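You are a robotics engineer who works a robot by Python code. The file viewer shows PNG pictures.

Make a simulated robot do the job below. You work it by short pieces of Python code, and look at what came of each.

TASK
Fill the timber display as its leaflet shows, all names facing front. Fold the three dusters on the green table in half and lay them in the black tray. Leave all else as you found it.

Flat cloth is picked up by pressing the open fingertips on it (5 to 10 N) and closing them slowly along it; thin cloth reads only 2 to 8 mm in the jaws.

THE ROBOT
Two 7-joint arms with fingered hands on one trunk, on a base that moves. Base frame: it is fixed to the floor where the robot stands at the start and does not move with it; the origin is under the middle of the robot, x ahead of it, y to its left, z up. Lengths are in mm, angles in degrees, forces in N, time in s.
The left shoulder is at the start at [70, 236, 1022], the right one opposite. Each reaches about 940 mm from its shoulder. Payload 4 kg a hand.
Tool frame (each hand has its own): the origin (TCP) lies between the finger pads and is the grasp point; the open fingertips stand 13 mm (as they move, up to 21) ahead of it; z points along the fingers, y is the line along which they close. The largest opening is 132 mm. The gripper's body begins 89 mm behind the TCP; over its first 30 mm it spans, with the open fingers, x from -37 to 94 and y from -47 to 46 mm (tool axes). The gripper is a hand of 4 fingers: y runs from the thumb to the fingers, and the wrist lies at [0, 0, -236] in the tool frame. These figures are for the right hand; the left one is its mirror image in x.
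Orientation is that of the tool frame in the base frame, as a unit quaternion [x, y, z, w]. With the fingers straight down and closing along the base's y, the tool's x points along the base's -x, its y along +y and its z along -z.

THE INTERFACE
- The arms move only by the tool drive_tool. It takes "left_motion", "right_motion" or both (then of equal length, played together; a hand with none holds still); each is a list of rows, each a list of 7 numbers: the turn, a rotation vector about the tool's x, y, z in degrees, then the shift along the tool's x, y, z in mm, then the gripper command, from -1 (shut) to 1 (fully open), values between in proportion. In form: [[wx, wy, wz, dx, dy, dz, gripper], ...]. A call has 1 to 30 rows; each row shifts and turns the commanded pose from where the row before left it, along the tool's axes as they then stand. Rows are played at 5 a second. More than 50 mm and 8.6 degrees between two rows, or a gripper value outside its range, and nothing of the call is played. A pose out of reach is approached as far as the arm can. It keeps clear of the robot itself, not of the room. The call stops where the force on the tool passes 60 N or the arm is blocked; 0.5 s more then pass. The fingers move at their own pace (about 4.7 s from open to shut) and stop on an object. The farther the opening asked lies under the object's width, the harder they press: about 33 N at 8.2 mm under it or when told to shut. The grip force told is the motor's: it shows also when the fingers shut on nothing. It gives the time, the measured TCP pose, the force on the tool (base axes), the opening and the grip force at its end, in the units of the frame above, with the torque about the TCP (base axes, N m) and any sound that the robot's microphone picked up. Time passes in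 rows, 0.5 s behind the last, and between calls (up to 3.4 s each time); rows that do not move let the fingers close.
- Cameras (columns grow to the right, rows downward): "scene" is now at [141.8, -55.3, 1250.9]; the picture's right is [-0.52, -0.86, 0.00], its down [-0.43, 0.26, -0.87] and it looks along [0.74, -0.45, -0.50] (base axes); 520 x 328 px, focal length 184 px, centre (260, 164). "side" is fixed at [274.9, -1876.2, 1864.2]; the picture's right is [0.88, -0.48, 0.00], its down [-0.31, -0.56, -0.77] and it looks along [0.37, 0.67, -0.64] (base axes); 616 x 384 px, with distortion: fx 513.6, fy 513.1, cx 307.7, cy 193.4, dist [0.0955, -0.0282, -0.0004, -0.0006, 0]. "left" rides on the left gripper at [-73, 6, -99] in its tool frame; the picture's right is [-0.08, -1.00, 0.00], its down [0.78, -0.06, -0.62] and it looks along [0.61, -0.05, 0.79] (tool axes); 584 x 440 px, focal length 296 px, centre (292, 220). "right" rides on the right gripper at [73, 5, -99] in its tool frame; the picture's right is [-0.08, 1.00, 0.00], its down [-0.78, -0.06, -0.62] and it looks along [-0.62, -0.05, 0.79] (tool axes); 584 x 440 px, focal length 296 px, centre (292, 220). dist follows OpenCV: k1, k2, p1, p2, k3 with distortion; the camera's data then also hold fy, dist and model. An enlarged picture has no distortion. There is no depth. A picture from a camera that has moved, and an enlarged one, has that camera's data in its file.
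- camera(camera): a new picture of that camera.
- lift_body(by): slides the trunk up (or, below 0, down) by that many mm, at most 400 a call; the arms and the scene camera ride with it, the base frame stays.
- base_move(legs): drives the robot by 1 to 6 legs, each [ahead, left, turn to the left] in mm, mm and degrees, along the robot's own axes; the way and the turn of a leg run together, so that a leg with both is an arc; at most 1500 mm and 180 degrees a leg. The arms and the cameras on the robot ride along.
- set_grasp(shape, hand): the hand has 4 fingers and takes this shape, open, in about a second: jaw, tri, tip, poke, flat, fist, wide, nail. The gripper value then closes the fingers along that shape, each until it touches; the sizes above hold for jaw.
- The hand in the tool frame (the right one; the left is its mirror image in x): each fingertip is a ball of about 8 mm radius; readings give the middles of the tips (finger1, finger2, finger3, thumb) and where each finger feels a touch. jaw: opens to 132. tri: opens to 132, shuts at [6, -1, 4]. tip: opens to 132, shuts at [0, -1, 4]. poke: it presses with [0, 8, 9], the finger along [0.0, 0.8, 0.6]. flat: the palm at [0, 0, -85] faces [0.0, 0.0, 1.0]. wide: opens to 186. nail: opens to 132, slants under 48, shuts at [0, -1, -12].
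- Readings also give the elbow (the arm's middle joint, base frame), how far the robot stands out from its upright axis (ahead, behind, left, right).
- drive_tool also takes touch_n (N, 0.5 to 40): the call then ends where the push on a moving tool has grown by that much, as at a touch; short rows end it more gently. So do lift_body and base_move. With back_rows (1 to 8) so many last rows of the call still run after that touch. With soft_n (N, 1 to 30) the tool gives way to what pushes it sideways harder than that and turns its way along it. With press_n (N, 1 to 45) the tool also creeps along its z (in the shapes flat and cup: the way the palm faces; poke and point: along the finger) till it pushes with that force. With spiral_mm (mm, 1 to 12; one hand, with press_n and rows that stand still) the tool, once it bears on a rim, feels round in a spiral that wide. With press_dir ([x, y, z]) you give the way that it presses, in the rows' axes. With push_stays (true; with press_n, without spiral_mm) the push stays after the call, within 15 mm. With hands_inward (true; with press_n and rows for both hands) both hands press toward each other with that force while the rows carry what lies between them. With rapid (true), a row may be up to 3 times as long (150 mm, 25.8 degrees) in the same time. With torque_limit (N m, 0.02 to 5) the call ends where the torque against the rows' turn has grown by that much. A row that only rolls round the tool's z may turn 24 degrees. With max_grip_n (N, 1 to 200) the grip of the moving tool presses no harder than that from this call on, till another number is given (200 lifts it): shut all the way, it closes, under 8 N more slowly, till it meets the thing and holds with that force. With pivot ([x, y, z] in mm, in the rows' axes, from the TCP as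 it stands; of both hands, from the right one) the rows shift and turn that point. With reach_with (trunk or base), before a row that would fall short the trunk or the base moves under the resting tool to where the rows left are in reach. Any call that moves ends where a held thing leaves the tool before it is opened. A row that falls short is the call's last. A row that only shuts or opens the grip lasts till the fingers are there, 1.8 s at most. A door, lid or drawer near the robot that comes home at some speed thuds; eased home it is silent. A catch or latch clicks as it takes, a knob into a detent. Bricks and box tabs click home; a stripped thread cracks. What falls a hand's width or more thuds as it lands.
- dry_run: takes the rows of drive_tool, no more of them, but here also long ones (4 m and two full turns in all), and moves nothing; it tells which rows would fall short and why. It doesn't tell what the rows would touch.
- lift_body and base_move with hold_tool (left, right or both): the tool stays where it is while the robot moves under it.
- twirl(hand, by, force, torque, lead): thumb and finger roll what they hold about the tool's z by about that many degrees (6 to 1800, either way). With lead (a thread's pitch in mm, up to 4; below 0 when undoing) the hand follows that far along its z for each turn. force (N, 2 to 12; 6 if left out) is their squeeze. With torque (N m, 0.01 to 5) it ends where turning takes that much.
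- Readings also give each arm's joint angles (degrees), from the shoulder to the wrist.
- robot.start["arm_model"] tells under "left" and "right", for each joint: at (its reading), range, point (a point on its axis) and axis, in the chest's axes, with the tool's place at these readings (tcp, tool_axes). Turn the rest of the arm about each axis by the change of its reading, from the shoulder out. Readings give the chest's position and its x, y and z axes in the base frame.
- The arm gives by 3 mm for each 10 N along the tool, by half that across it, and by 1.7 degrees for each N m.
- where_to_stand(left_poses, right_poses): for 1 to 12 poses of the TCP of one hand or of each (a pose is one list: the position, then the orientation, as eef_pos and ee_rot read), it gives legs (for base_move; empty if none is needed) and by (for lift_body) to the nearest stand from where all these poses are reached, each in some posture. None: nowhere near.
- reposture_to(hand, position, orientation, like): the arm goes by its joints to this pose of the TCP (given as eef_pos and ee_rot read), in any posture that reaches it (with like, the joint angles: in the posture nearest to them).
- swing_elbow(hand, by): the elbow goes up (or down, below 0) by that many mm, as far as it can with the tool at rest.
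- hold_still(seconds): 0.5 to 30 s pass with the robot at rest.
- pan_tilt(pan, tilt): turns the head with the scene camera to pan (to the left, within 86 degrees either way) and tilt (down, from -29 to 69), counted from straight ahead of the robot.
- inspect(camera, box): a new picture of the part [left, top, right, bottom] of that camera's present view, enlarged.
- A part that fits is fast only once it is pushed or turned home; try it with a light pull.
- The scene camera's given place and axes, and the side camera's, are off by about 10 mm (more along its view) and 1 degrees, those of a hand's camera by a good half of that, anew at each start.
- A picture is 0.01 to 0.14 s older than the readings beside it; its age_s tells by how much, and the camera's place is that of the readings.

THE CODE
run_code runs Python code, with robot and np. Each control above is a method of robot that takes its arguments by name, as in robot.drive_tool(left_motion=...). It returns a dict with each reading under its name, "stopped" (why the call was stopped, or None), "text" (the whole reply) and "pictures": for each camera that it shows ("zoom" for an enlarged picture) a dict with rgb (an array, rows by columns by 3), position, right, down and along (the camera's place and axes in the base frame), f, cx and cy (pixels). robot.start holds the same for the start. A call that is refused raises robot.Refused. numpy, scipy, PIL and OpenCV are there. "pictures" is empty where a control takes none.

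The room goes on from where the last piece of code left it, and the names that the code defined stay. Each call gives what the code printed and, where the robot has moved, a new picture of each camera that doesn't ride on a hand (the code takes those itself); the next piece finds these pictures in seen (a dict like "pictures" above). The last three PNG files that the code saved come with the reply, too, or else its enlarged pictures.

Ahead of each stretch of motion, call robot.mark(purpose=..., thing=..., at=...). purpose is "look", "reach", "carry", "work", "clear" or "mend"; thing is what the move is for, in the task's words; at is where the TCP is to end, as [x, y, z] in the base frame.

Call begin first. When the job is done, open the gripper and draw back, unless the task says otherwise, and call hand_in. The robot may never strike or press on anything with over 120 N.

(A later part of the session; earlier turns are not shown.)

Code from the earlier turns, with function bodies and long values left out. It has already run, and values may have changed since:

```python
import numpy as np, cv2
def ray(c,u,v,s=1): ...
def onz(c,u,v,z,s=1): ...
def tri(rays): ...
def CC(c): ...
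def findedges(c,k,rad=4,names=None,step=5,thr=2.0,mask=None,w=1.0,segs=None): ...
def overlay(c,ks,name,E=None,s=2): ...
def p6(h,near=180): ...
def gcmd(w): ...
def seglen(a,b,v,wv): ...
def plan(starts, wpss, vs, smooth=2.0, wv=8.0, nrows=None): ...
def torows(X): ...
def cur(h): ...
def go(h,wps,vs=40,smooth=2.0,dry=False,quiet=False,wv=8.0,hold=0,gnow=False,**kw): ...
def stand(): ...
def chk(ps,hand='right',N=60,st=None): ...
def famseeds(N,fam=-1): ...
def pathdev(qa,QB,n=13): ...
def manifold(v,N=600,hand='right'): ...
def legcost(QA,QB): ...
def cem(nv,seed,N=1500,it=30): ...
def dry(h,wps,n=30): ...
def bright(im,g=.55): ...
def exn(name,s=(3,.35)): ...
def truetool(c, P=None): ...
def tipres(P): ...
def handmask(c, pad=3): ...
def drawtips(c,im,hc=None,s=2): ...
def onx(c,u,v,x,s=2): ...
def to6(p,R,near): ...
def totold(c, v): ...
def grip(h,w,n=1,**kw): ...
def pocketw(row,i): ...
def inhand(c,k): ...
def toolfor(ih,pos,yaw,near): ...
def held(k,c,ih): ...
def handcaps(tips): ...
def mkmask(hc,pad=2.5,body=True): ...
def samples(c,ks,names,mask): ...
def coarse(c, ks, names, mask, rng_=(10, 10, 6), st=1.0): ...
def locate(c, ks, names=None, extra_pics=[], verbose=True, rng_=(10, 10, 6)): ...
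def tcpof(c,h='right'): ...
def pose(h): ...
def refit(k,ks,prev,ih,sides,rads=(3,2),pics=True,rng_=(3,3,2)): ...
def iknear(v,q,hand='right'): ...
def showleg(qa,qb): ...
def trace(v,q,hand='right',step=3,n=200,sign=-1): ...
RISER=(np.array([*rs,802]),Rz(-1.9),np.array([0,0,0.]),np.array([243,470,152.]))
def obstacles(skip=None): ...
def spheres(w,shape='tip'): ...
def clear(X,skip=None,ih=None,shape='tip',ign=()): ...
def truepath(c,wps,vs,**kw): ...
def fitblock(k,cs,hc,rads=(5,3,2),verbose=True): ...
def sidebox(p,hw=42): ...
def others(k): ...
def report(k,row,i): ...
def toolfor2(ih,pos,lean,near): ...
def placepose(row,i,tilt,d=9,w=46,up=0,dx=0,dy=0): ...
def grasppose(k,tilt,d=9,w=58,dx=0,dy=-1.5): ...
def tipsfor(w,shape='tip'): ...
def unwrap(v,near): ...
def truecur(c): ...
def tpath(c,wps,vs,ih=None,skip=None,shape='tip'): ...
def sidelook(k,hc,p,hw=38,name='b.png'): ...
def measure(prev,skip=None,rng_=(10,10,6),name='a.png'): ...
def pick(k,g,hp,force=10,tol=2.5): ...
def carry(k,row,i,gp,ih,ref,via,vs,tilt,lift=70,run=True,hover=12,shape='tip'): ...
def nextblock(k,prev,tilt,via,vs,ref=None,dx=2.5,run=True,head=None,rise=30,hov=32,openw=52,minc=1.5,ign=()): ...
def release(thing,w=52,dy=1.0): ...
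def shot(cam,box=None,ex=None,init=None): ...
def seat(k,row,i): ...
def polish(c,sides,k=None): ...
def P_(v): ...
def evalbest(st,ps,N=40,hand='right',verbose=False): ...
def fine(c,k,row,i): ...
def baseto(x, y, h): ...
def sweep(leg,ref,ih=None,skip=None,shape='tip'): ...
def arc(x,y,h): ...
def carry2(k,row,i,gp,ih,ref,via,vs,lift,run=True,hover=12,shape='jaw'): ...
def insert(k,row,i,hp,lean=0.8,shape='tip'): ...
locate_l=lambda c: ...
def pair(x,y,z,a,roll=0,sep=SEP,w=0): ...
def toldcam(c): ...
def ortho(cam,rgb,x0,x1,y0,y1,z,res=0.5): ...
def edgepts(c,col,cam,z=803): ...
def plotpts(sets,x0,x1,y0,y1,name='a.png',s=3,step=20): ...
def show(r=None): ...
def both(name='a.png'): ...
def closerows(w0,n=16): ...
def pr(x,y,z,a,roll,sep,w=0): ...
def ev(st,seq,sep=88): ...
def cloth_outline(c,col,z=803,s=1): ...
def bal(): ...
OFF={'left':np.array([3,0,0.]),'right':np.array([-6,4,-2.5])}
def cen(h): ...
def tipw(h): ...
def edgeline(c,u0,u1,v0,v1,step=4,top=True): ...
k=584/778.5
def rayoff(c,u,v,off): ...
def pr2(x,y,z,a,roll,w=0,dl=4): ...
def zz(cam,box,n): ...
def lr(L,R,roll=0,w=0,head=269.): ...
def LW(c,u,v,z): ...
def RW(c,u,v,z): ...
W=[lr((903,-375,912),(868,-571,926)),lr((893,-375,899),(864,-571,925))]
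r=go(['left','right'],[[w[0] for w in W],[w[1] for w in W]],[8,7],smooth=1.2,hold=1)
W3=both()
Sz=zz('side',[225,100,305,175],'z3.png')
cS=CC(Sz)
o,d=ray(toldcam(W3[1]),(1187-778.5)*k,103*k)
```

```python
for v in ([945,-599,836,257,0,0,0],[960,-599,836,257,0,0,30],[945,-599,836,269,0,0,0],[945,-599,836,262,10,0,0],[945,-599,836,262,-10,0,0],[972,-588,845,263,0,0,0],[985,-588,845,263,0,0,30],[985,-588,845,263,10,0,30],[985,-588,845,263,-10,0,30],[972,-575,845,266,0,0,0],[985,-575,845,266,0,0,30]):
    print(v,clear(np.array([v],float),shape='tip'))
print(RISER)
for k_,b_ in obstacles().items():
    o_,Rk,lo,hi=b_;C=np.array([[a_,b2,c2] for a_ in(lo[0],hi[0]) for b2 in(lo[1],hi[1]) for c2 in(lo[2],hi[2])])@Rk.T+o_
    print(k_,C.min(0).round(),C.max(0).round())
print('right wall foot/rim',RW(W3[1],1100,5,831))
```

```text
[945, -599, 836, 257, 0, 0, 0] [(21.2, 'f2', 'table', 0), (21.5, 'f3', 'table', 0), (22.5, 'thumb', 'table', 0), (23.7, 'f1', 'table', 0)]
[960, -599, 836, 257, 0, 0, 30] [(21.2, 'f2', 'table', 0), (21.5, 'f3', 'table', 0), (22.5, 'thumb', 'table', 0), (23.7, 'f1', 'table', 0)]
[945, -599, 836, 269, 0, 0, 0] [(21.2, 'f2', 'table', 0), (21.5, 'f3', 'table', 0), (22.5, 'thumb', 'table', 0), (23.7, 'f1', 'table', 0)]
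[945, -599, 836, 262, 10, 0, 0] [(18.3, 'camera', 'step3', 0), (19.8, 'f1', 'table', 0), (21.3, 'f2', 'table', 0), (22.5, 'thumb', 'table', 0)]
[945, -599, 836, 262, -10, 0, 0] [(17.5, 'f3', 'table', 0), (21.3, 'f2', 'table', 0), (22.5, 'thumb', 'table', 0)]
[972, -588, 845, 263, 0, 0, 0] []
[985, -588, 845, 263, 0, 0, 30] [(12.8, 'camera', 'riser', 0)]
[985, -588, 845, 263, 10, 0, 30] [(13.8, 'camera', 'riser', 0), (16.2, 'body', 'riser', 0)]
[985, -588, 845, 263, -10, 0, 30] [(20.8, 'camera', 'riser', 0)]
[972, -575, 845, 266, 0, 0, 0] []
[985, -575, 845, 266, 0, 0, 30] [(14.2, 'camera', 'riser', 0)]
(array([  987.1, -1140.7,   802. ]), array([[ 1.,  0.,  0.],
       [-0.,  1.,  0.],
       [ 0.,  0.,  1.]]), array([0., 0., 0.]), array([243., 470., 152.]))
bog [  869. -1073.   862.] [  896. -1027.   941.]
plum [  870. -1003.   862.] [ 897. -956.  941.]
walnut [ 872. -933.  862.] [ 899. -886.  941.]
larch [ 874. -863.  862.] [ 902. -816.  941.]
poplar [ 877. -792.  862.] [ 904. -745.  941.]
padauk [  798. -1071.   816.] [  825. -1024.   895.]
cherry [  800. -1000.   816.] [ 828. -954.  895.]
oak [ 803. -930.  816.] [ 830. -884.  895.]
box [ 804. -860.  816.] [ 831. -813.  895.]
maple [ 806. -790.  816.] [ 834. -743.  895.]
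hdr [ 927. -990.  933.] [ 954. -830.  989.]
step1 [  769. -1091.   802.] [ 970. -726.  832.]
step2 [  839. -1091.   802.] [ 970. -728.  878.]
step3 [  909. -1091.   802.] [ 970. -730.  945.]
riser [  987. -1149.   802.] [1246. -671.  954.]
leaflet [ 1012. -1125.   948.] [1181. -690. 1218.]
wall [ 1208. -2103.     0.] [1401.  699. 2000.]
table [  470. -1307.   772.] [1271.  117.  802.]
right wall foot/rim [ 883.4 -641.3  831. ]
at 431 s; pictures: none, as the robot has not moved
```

```python
O_=np.array([832,-602.5]);e1=np.array([0.975,-0.222]);e2=np.array([0.222,0.975])
def uvz(Lu,Lz_,Ru,Rz2,head=263.,roll=0,w=0,vl=229,vr=32):
    return lr(np.r_[O_+Lu*e1+vl*e2,Lz_],np.r_[O_+Ru*e1+vr*e2,Rz2],roll,w,head)
def touv(p): return np.round([(p[:2]-O_)@e1,(p[:2]-O_)@e2],1)
W=[uvz(-2,899,10,925,265,vl=229,vr=34),uvz(0,890,12,914,264,vl=229,vr=34),uvz(22,884,32,907,263,vr=33)]
for w in W:print(np.linalg.norm((w[0][:3]-OFF['left'])-(w[1][:3]-OFF['right'])))
r=go(['left','right'],[[w[0] for w in W],[w[1] for w in W]],[7,5,7],smooth=1.0,hold=1)
show(r);W3=both();Lz=zz('left',[190,55,390,205],'z1.png');Sz=zz('side',[235,115,305,175],'z3.png')
```

```text
197.08253758514473
196.82867326941974
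197.58920781257265
left t 432.9 rows 10 stop: None | at [ 907.7 -384.3  884.4  262.7   -0.1    0.1] err [ 0.5 -0.2  0.4 -0.3 -0.1  0.1] F [0.1, 0.3, 0.1] w 0.0 gf 6.9 q [  83.    3. -117.   82.  -62.   -3.  -12.]
right t 432.9 rows 10 stop: None | at [ 864.8 -573.   904.4  263.    -0.5   -0.1] err [ 0.3  0.4 -0.1 -0.  -0.5 -0.1] F [-0.3, 0.1, 0.1] w 0.0 gf 7.1 q [  90.   36. -123.  105.  -58.   -8.  -22.]
left t 432.9 [ 907.8 -384.3  884.4  262.7   -0.1    0.1    0. ] F [0.1, 0.3, 0.1] M [-0.05, 0.02, 0.0] w 0.0 gf 6.9 tips [[-22.8, 80.5, 3.0], [0.0, 9.0, 7.5], [22.4, 78.1, 3.9], [0.5, -7.7, 5.4]] q [  83.    3. -117.   82.  -62.   -3.  -12.]
right t 432.9 [ 864.8 -573.   904.4  263.    -0.5   -0.1    0. ] F [-0.3, 0.1, 0.1] M [-0.01, -0.06, 0.0] w 0.0 gf 7.1 tips [[22.8, 84.8, 0.5], [-0.3, 8.0, 5.1], [-24.0, 77.9, 4.0], [0.8, -8.9, 4.4]] q [  90.   36. -123.  105.  -58.   -8.  -22.]
stopped None []
at 433 s; pictures: scene, side, a.png, z1.png, z3.png
```

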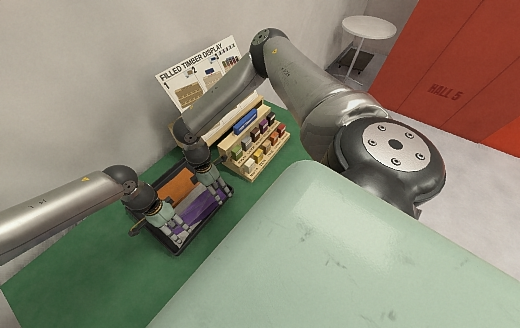

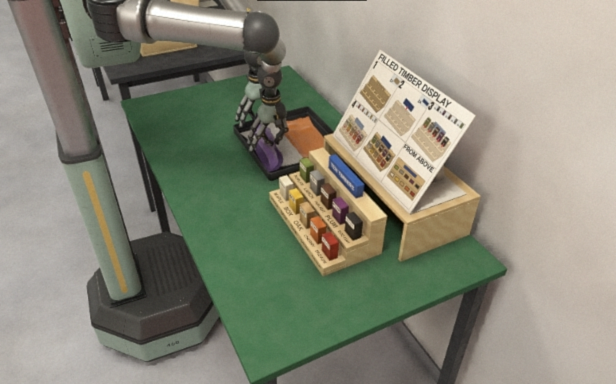

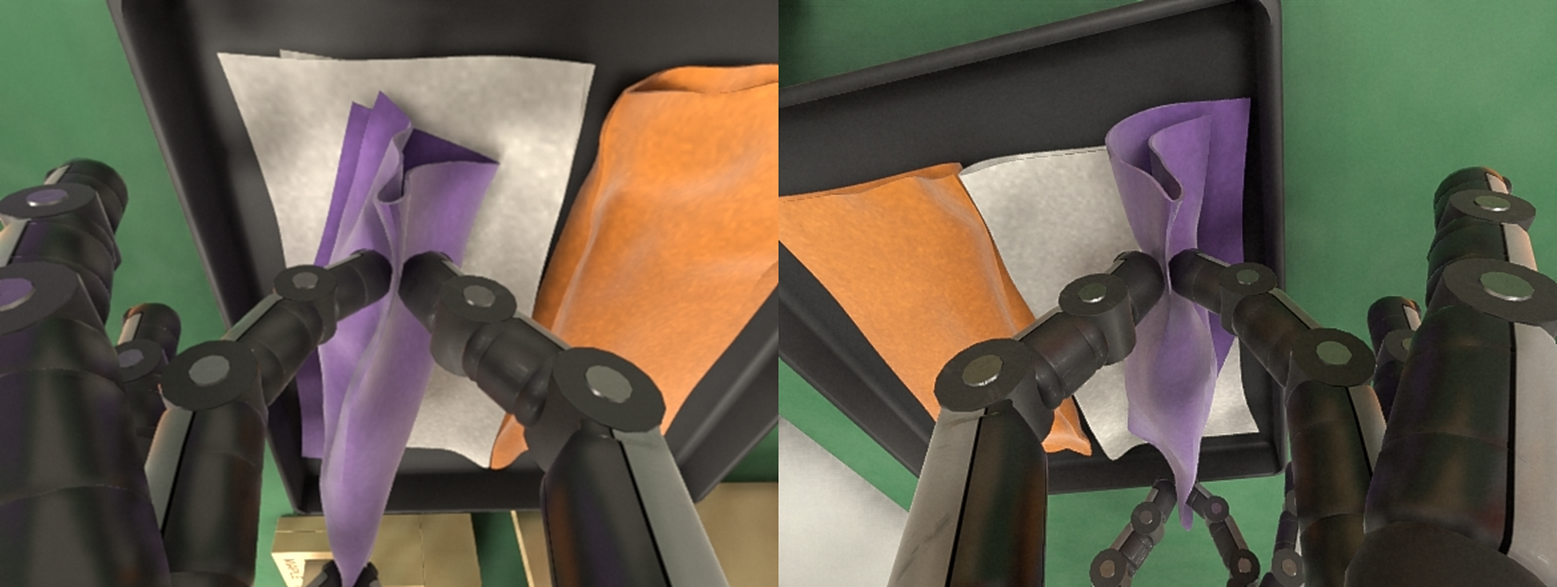

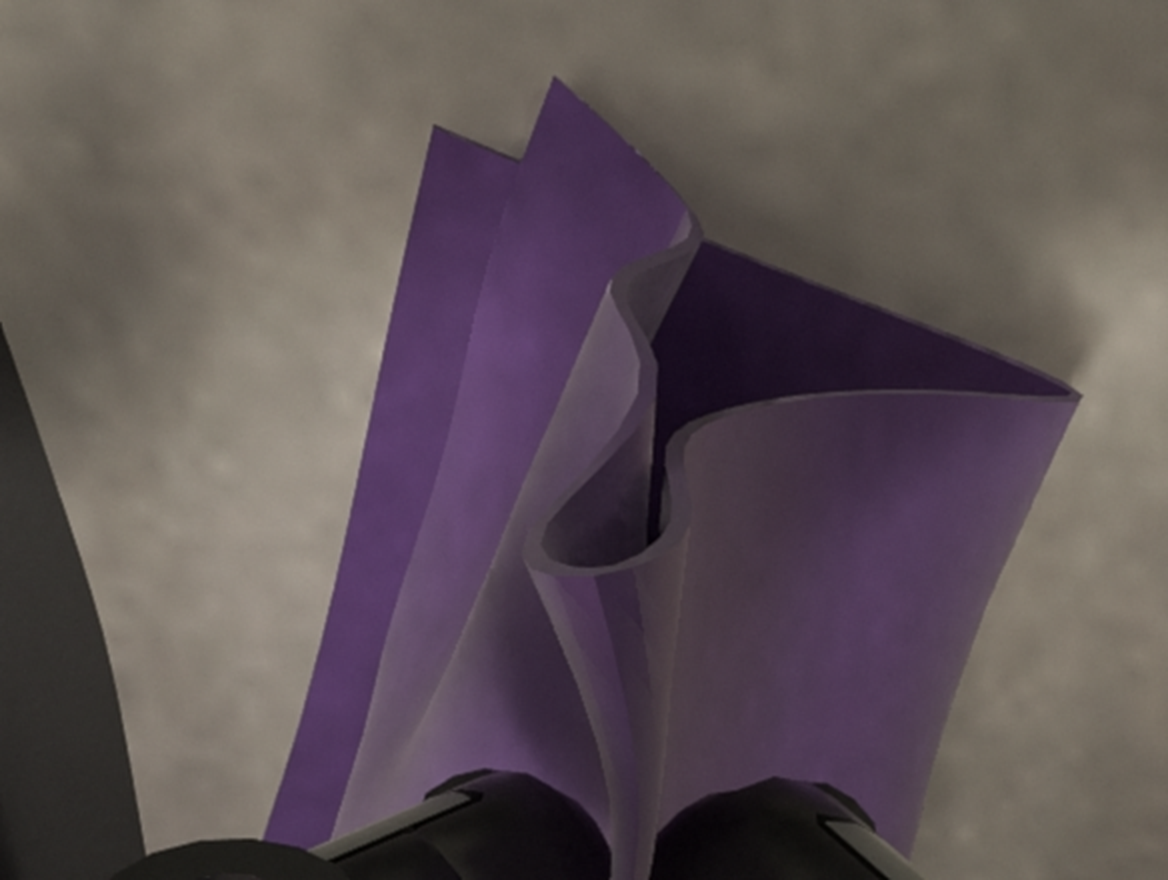

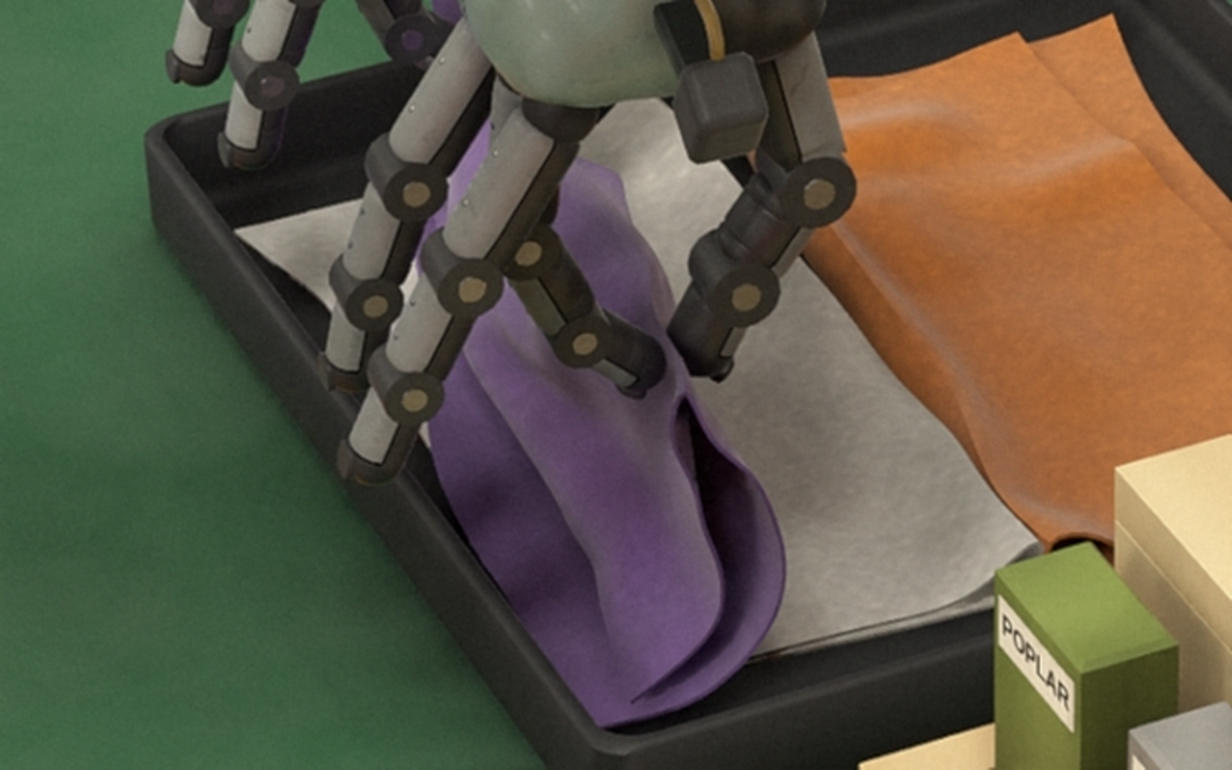

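```python
W=[uvz(46,872,58,888,263,vr=33)]
r=go(['left','right'],[[w[0] for w in W],[w[1] for w in W]],[8],smooth=1.0,hold=1)
show(r);W3=both();Lz=zz('left',[170,55,390,220],'z1.png');Sz=zz('side',[235,115,305,175],'z3.png')
```

```text
left t 434.6 rows 7 stop: None | at [ 930.4 -390.2  871.9  262.7   -0.     0. ] err [-0.3 -0.7 -0.1 -0.3 -0.   0. ] F [0.0, 0.1, 0.1] w 0.0 gf 6.7 q [  82.    1. -118.   74.  -61.   -1.  -16.]
right t 434.6 rows 7 stop: None | at [ 889.5 -579.   885.9  263.     0.     0. ] err [-0.4  0.2  0.4  0.   0.   0. ] F [-0.7, -0.1, -0.2] w 0.0 gf 6.9 q [  88.   35. -124.   98.  -56.   -7.  -27.]
left t 434.6 [ 930.4 -390.2  871.9  262.7   -0.     0.     0. ] F [0.0, 0.1, 0.1] M [-0.03, 0.0, 0.0] w 0.0 gf 6.7 tips [[-22.8, 80.5, 3.0], [0.0, 9.0, 7.5], [22.4, 78.1, 3.9], [0.5, -7.7, 5.4]] q [  82.    1. -118.   74.  -61.   -1.  -16.]
right t 434.6 [ 889.5 -579.   885.9  263.     0.     0.     0. ] F [-0.7, -0.1, -0.2] M [0.03, -0.13, 0.01] w 0.0 gf 6.9 tips [[22.8, 84.8, 0.5], [-0.3, 8.0, 5.1], [-24.0, 77.9, 4.0], [0.8, -8.9, 4.4]] q [  88.   35. -124.   98.  -56.   -7.  -27.]
stopped None []
at 435 s; pictures: scene, side, a.png, z1.png, z3.png
```

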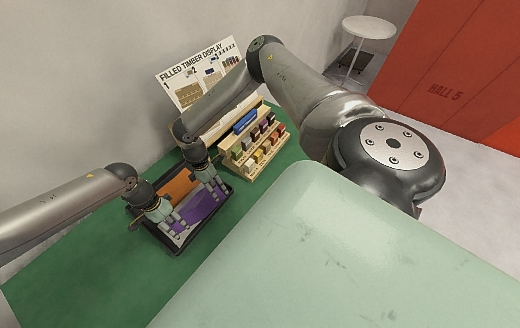

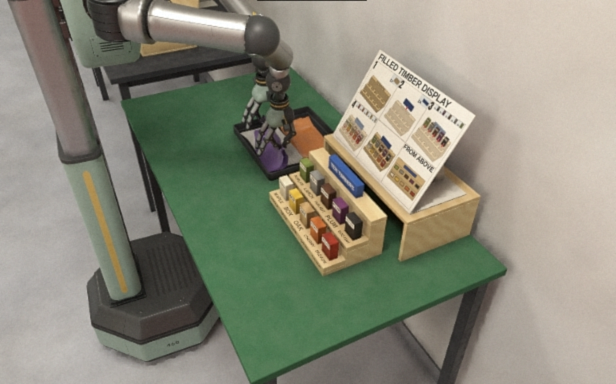

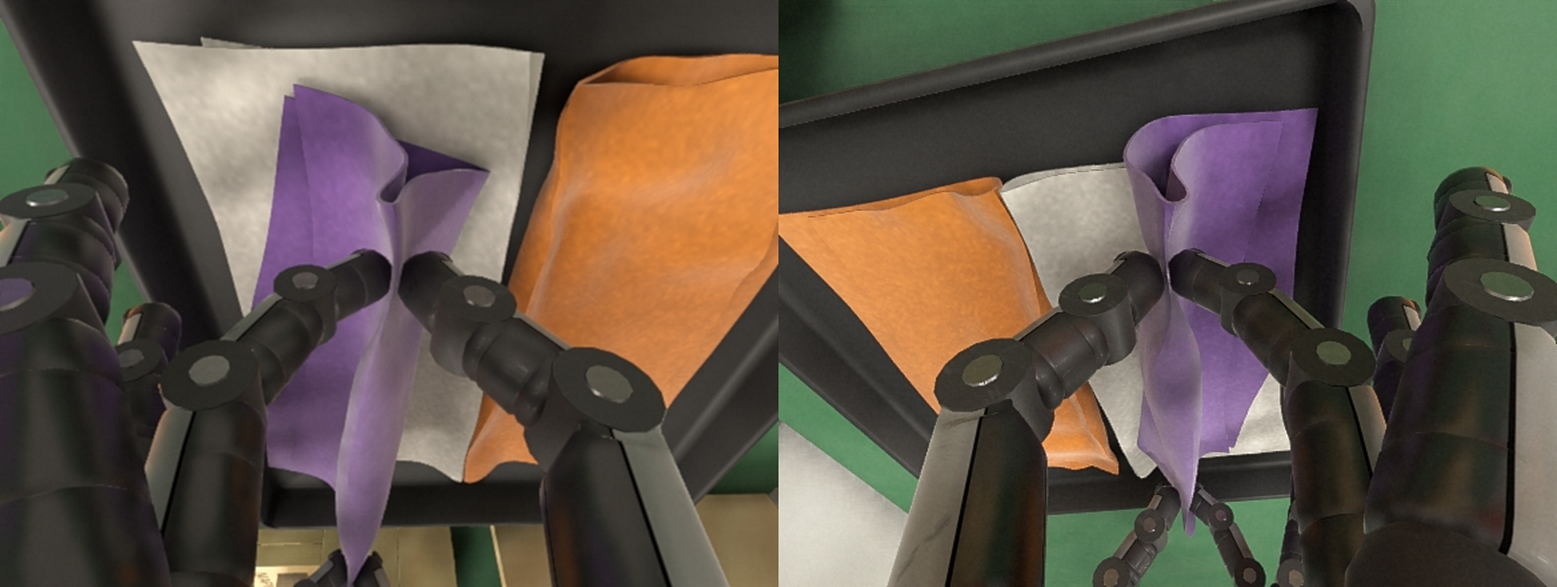

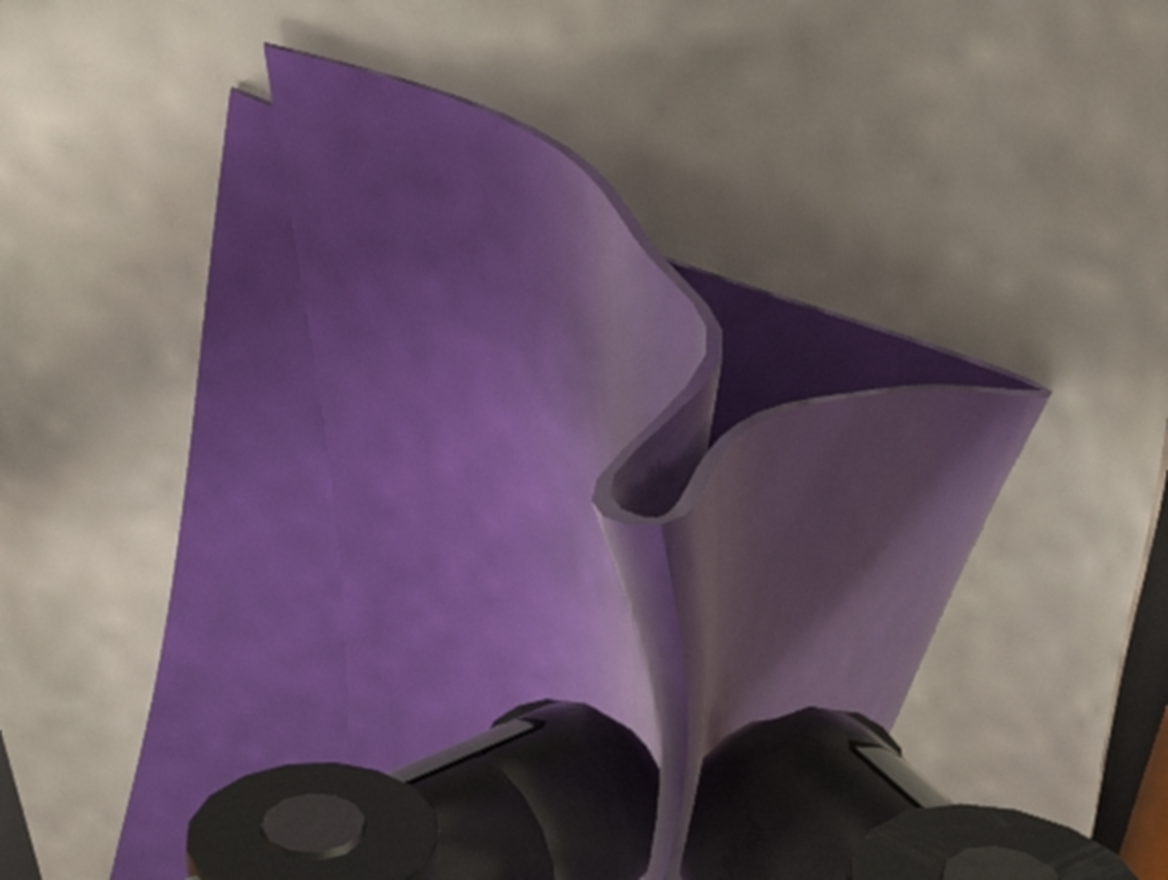

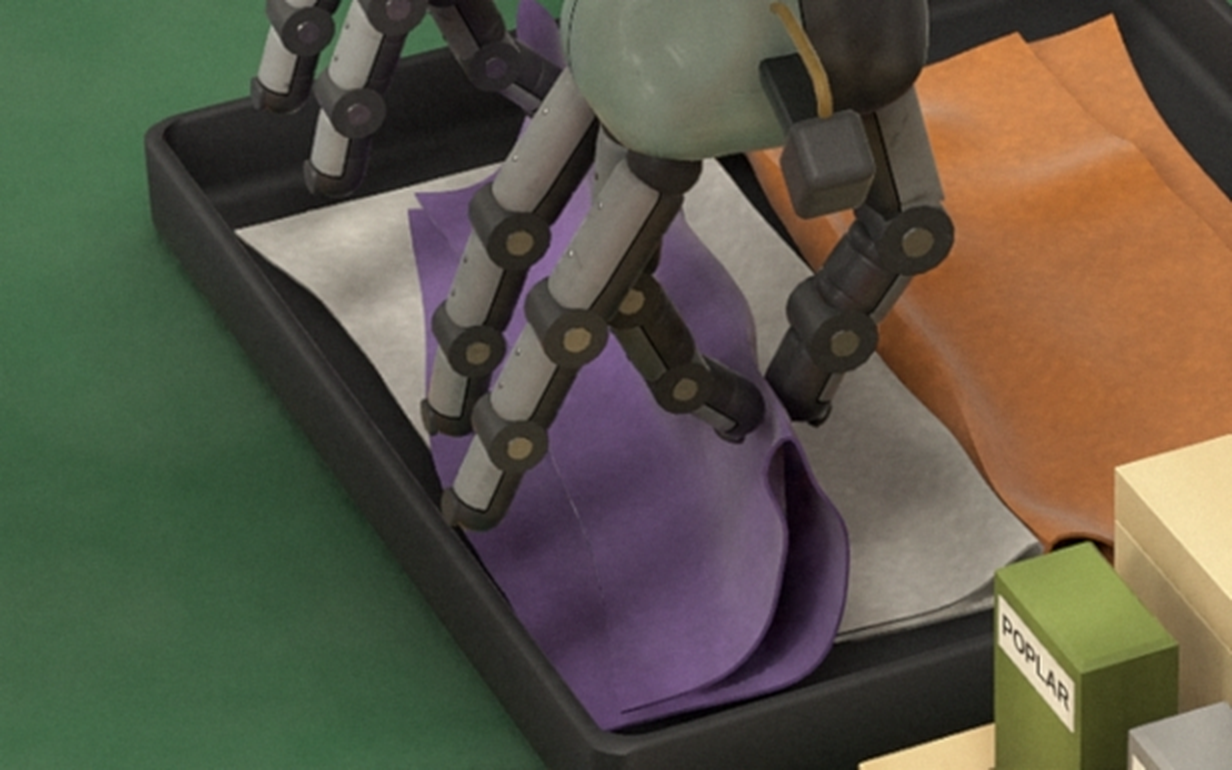

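```python
W=[uvz(66,853,84,861,262,vr=32)]
r=go(['left','right'],[[w[0] for w in W],[w[1] for w in W]],[8],smooth=1.0,hold=1)
show(r);W3=both();Lz=zz('left',[130,55,400,240],'z1.png');Sz=zz('side',[240,118,315,178],'z3.png')
```

```text
left t 436.4 rows 7 stop: None | at [ 950.4 -393.7  853.1  262.2    0.    -0. ] err [ 0.2  0.2  0.1  0.2  0.  -0. ] F [0.1, 0.1, 0.1] w 0.0 gf 7.1 q [  80.   -2. -120.   66.  -59.    2.  -21.]
right t 436.4 rows 7 stop: None | at [ 915.2 -585.9  858.7  262.     0.5    0.2] err [ 0.2  0.   0.2 -0.   0.5  0.2] F [-0.3, 0.1, 0.1] w 0.0 gf 7.1 q [  85.   32. -124.   90.  -53.   -4.  -30.]
left t 436.4 [ 950.4 -393.7  853.1  262.2    0.    -0.     0. ] F [0.1, 0.1, 0.1] M [-0.02, 0.02, 0.0] w 0.0 gf 7.1 tips [[-22.8, 80.5, 3.0], [0.0, 9.0, 7.5], [22.4, 78.1, 3.9], [0.5, -7.7, 5.4]] q [  80.   -2. -120.   66.  -59.    2.  -21.]
right t 436.4 [ 915.2 -585.9  858.7  262.     0.5    0.2    0. ] F [-0.3, 0.1, 0.1] M [-0.01, -0.06, 0.01] w 0.0 gf 7.1 tips [[22.8, 84.8, 0.5], [-0.3, 8.0, 5.1], [-24.0, 77.9, 4.0], [0.8, -8.9, 4.4]] q [  85.   32. -124.   90.  -53.   -4.  -30.]
stopped None []
at 437 s; pictures: scene, side, a.png, z1.png, z3.png
```

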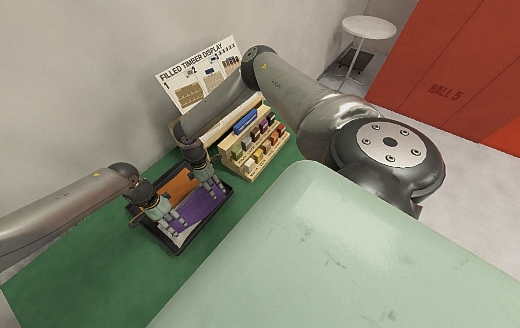

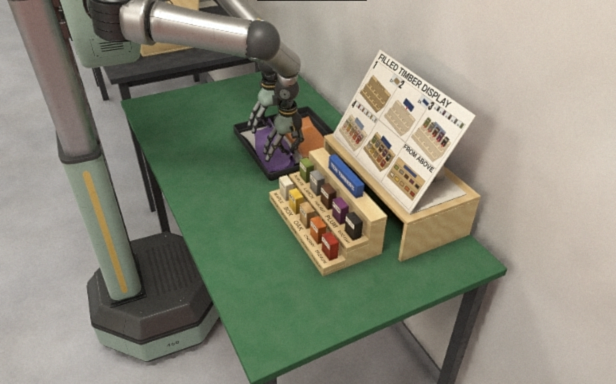

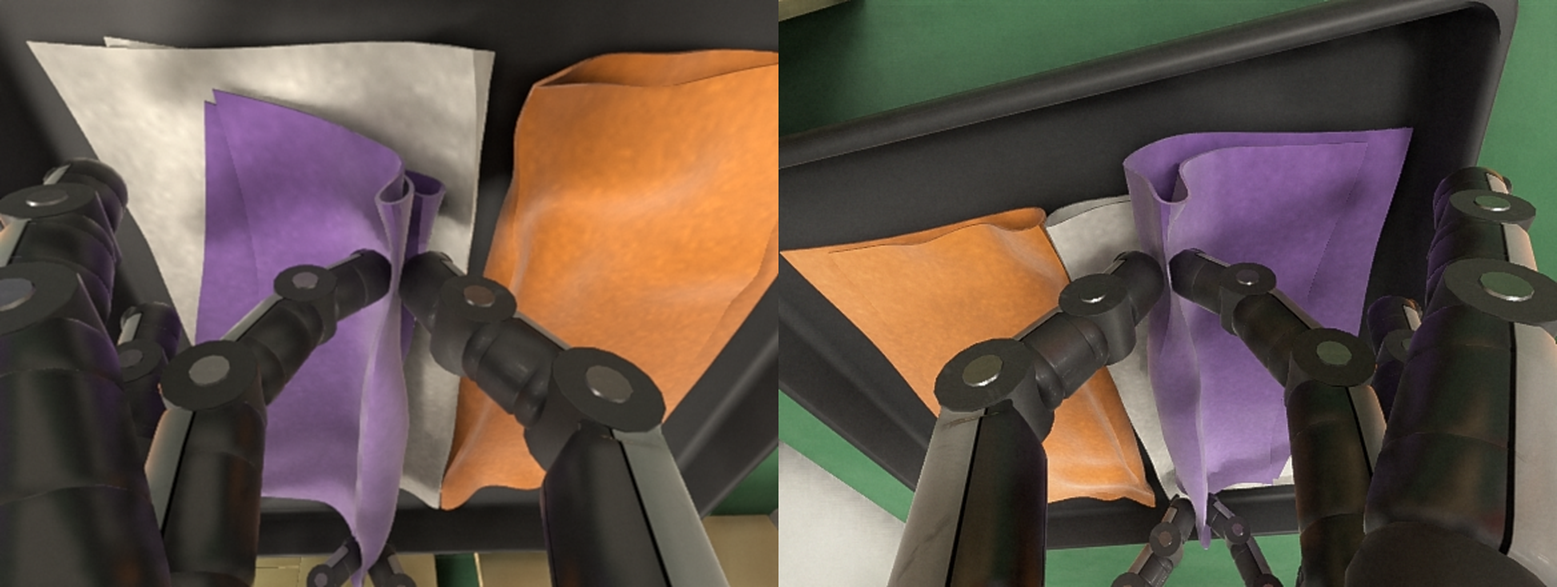

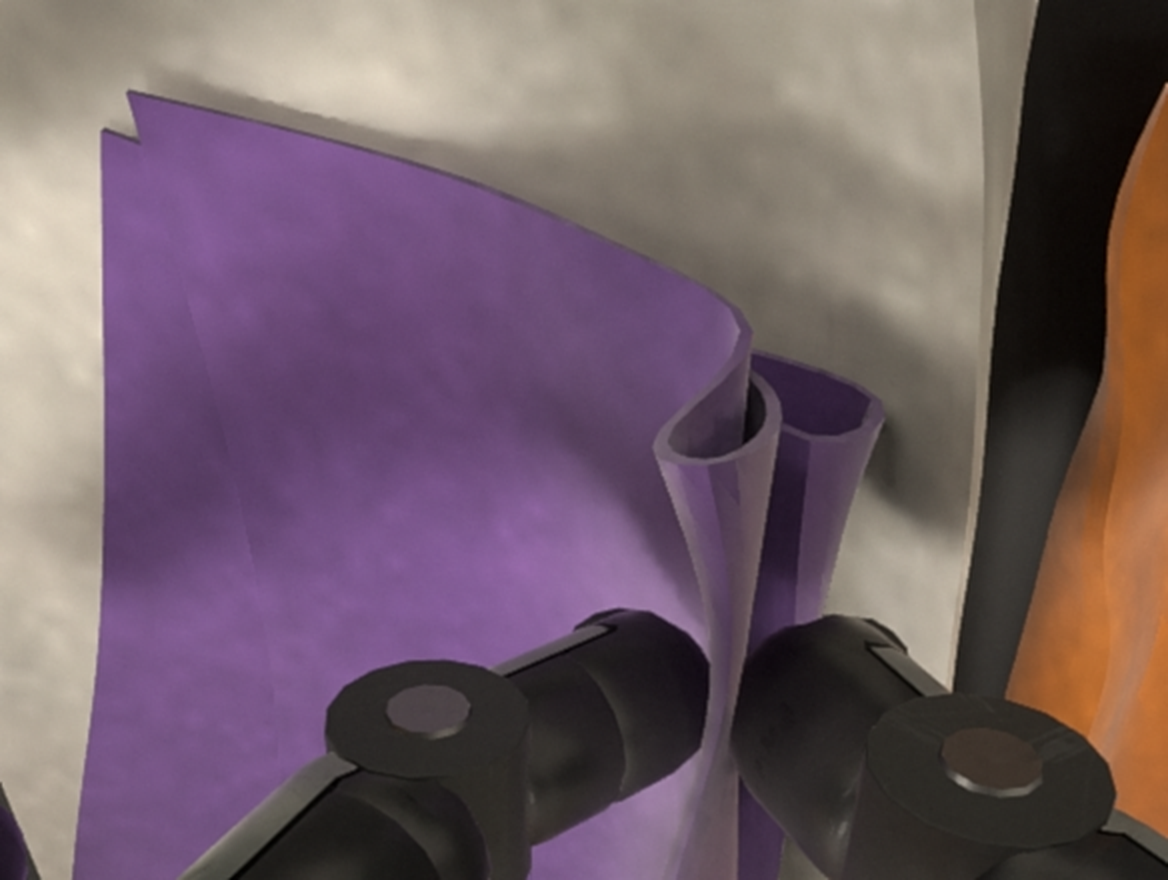

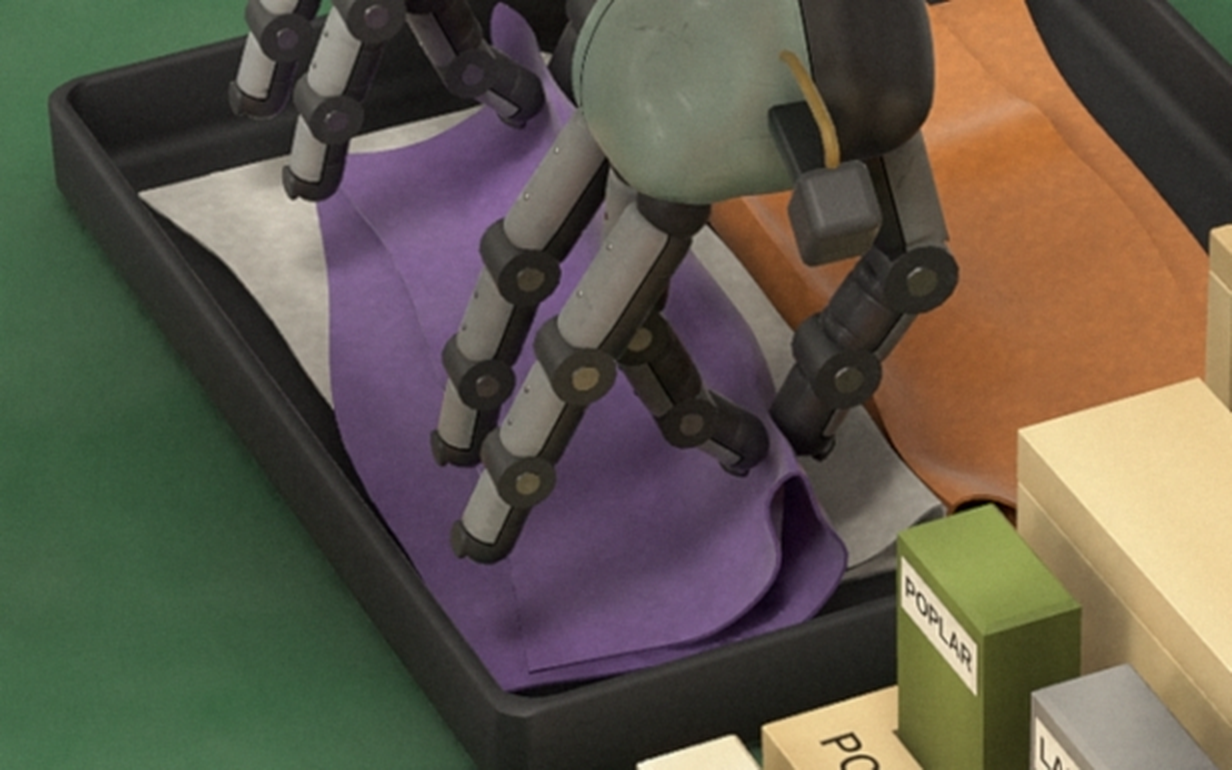

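```python
W=[uvz(70,868,90,855,261,vl=228,vr=32),uvz(82,873,97,848,261,vl=227,vr=32)]
for w in W:print(np.linalg.norm((w[0][:3]-OFF['left'])-(w[1][:3]-OFF['right'])))
r=go(['left','right'],[[w[0] for w in W],[w[1] for w in W]],[7,6],smooth=1.0,hold=1)
show(r);W3=both();Lz=zz('left',[130,55,400,240],'z1.png');Sz=zz('side',[240,118,315,178],'z3.png')
```

```text
197.4372501429251
197.15861444532416
left t 438.2 rows 7 stop: None | at [ 965.7 -399.2  872.9  261.2    0.1   -0.2] err [ 0.4  0.2 -0.1  0.2  0.1 -0.2] F [0.1, 0.0, 0.2] w 0.0 gf 7.0 q [  82.   -3. -119.   63.  -60.    5.  -23.]
right t 438.2 rows 7 stop: None | at [ 928.  -588.7  845.6  261.    -0.1    0. ] err [ 0.3  0.1  0.1  0.  -0.1  0. ] F [-0.1, 0.3, 0.0] w 0.0 gf 7.1 q [  83.   30. -124.   85.  -52.   -3.  -31.]
left t 438.2 [ 965.7 -399.2  872.9  261.2    0.1   -0.2    0. ] F [0.1, 0.0, 0.2] M [-0.02, 0.02, 0.0] w 0.0 gf 7.0 tips [[-22.8, 80.5, 3.0], [0.0, 9.0, 7.5], [22.4, 78.1, 3.9], [0.5, -7.7, 5.4]] q [  82.   -3. -119.   63.  -60.    5.  -23.]
right t 438.2 [ 928.  -588.7  845.6  261.    -0.1    0.     0. ] F [-0.1, 0.3, 0.0] M [-0.03, -0.03, 0.0] w 0.0 gf 7.1 tips [[22.8, 84.8, 0.5], [-0.3, 8.0, 5.1], [-24.0, 77.9, 4.0], [0.8, -8.9, 4.4]] q [  83.   30. -124.   85.  -52.   -3.  -31.]
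stopped None []
at 438 s; pictures: scene, side, a.png, z1.png, z3.png
```

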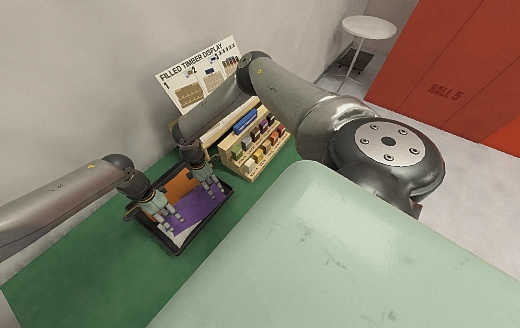

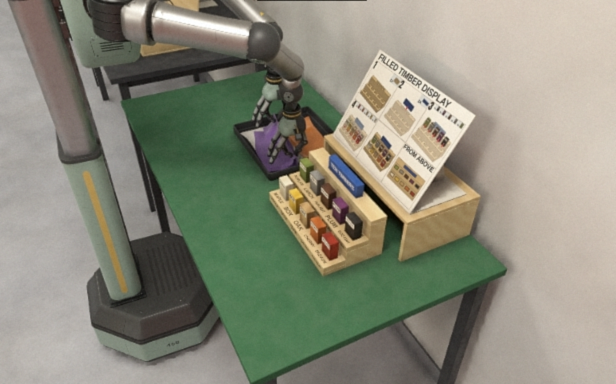

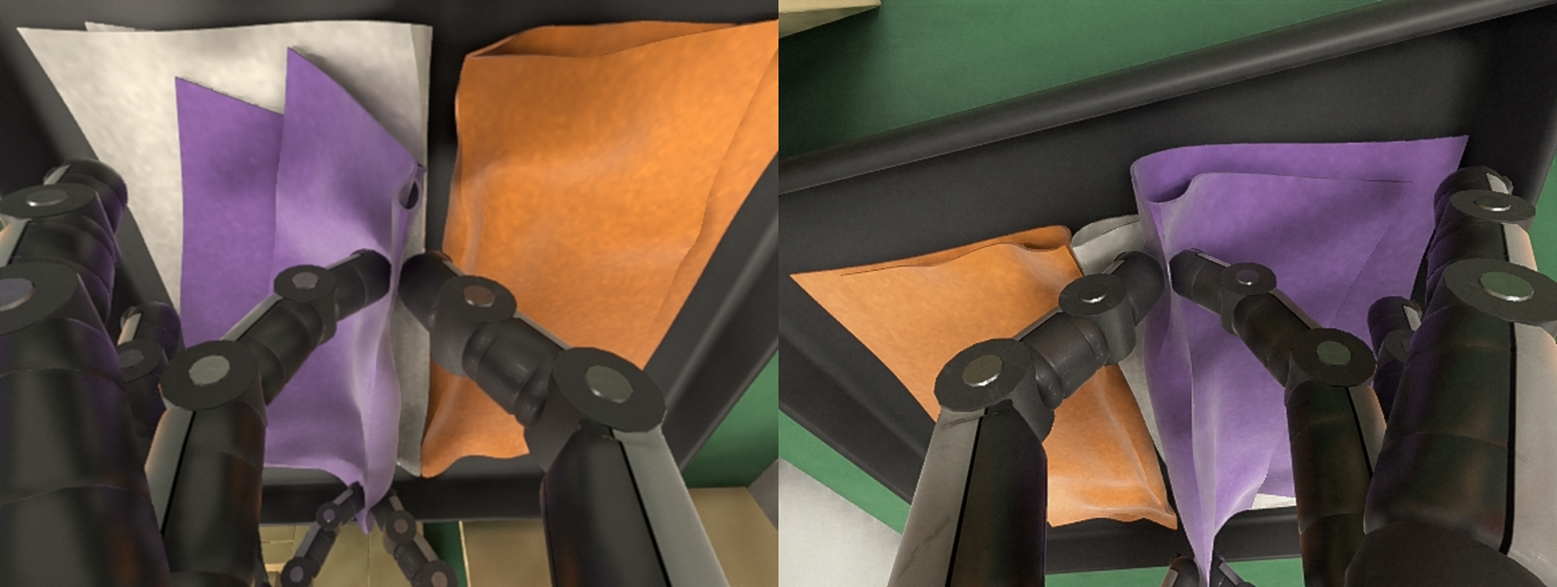

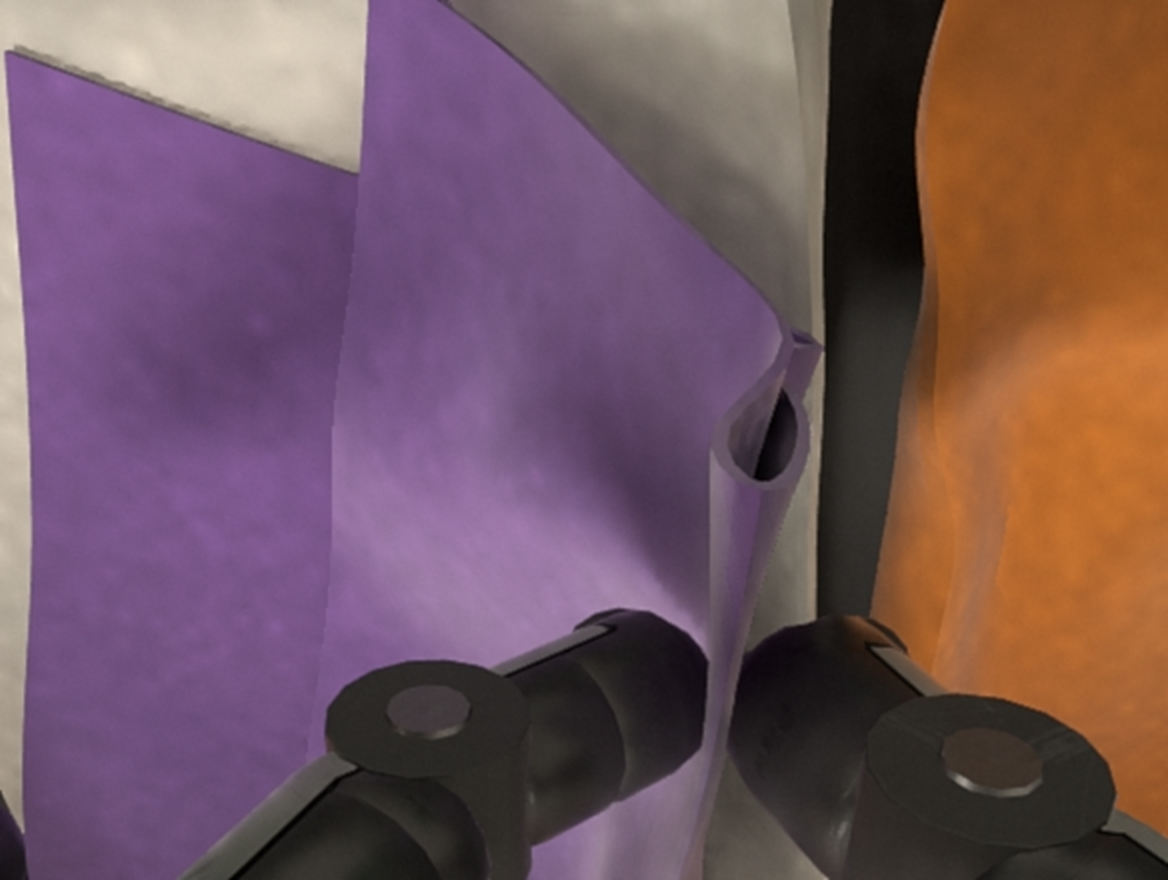

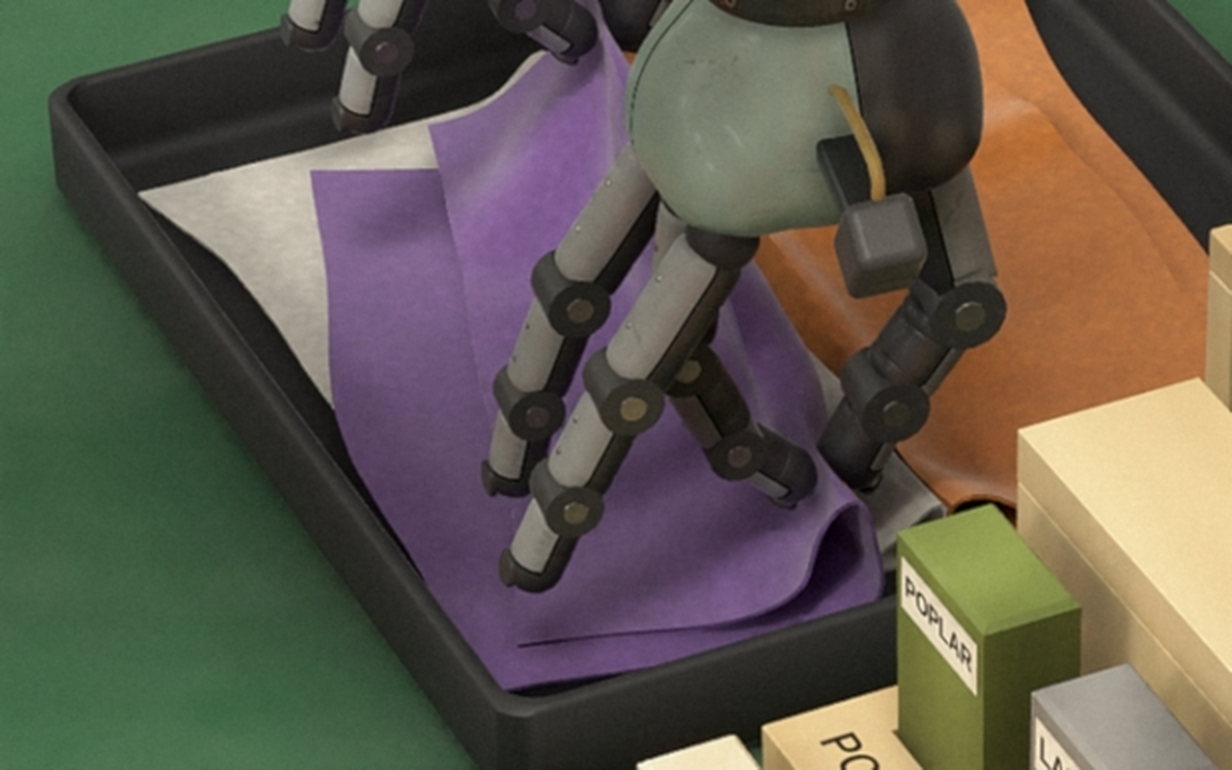

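```python
cL=toldcam(Lz)
for z in (815,822,830):print(z,touv(onz(cL,822,347,z,2)-OFF['left']))
print('corners',touv(LW(W3[0],175,77,811)),touv(LW(W3[0],288,47,816)),touv(RW(W3[1],1469,135,809)),touv(RW(W3[1],1414,182,811)))
W=[uvz(104,872,101,848,259,vl=227,vr=32),uvz(120,861,104,847,258,vl=227,vr=32)]
for w in W:print(np.linalg.norm((w[0][:3]-OFF['left'])-(w[1][:3]-OFF['right'])))
r=go(['left','right'],[[w[0] for w in W],[w[1] for w in W]],[8,7],smooth=1.0,hold=1)
show(r);W3=both();Lz=zz('left',[200,90,380,240],'z1.png');Sz=zz('side',[240,110,320,178],'z3.png')
```

```text
815 [ 93.8 242.9]
822 [ 92.7 245.3]
830 [ 91.5 248. ]
corners [  0.6 260.4] [ 40.9 275.8] [-6.  -1.6] [ 7.7 14.1]
196.4854674168041
196.14667070587757
left t 440.2 rows 8 stop: None | at [1002.1 -407.9  860.9  258.     0.1    0.2] err [-0.2 -0.1 -0.1  0.   0.1  0.2] F [0.1, 0.4, -0.1] w 0.0 gf 6.7 q [  80.   -9. -123.   48.  -59.   12.  -32.]
right t 440.2 rows 8 stop: None | at [ 934.5 -590.2  843.7  258.2    0.1   -0.2] err [ 0.   0.2 -0.8  0.2  0.1 -0.2] F [-0.5, -0.1, 0.4] w 0.0 gf 7.4 q [  82.   30. -123.   83.  -53.   -2.  -30.]
left t 440.2 [1002.1 -407.9  860.9  258.     0.1    0.2    0. ] F [0.1, 0.4, -0.1] M [-0.06, 0.03, 0.0] w 0.0 gf 6.7 tips [[-22.8, 80.5, 3.0], [0.0, 9.0, 7.5], [22.4, 78.1, 3.9], [0.5, -7.7, 5.4]] q [  80.   -9. -123.   48.  -59.   12.  -32.]
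right t 440.2 [ 934.5 -590.2  843.7  258.2    0.1   -0.2    0. ] F [-0.5, -0.1, 0.4] M [0.03, -0.09, 0.01] w 0.0 gf 7.4 tips [[22.8, 84.8, 0.5], [-0.3, 8.0, 5.1], [-24.0, 77.9, 4.0], [0.8, -8.9, 4.4]] q [  82.   30. -123.   83.  -53.   -2.  -30.]
stopped None []
at 440 s; pictures: scene, side, a.png, z1.png, z3.png
```

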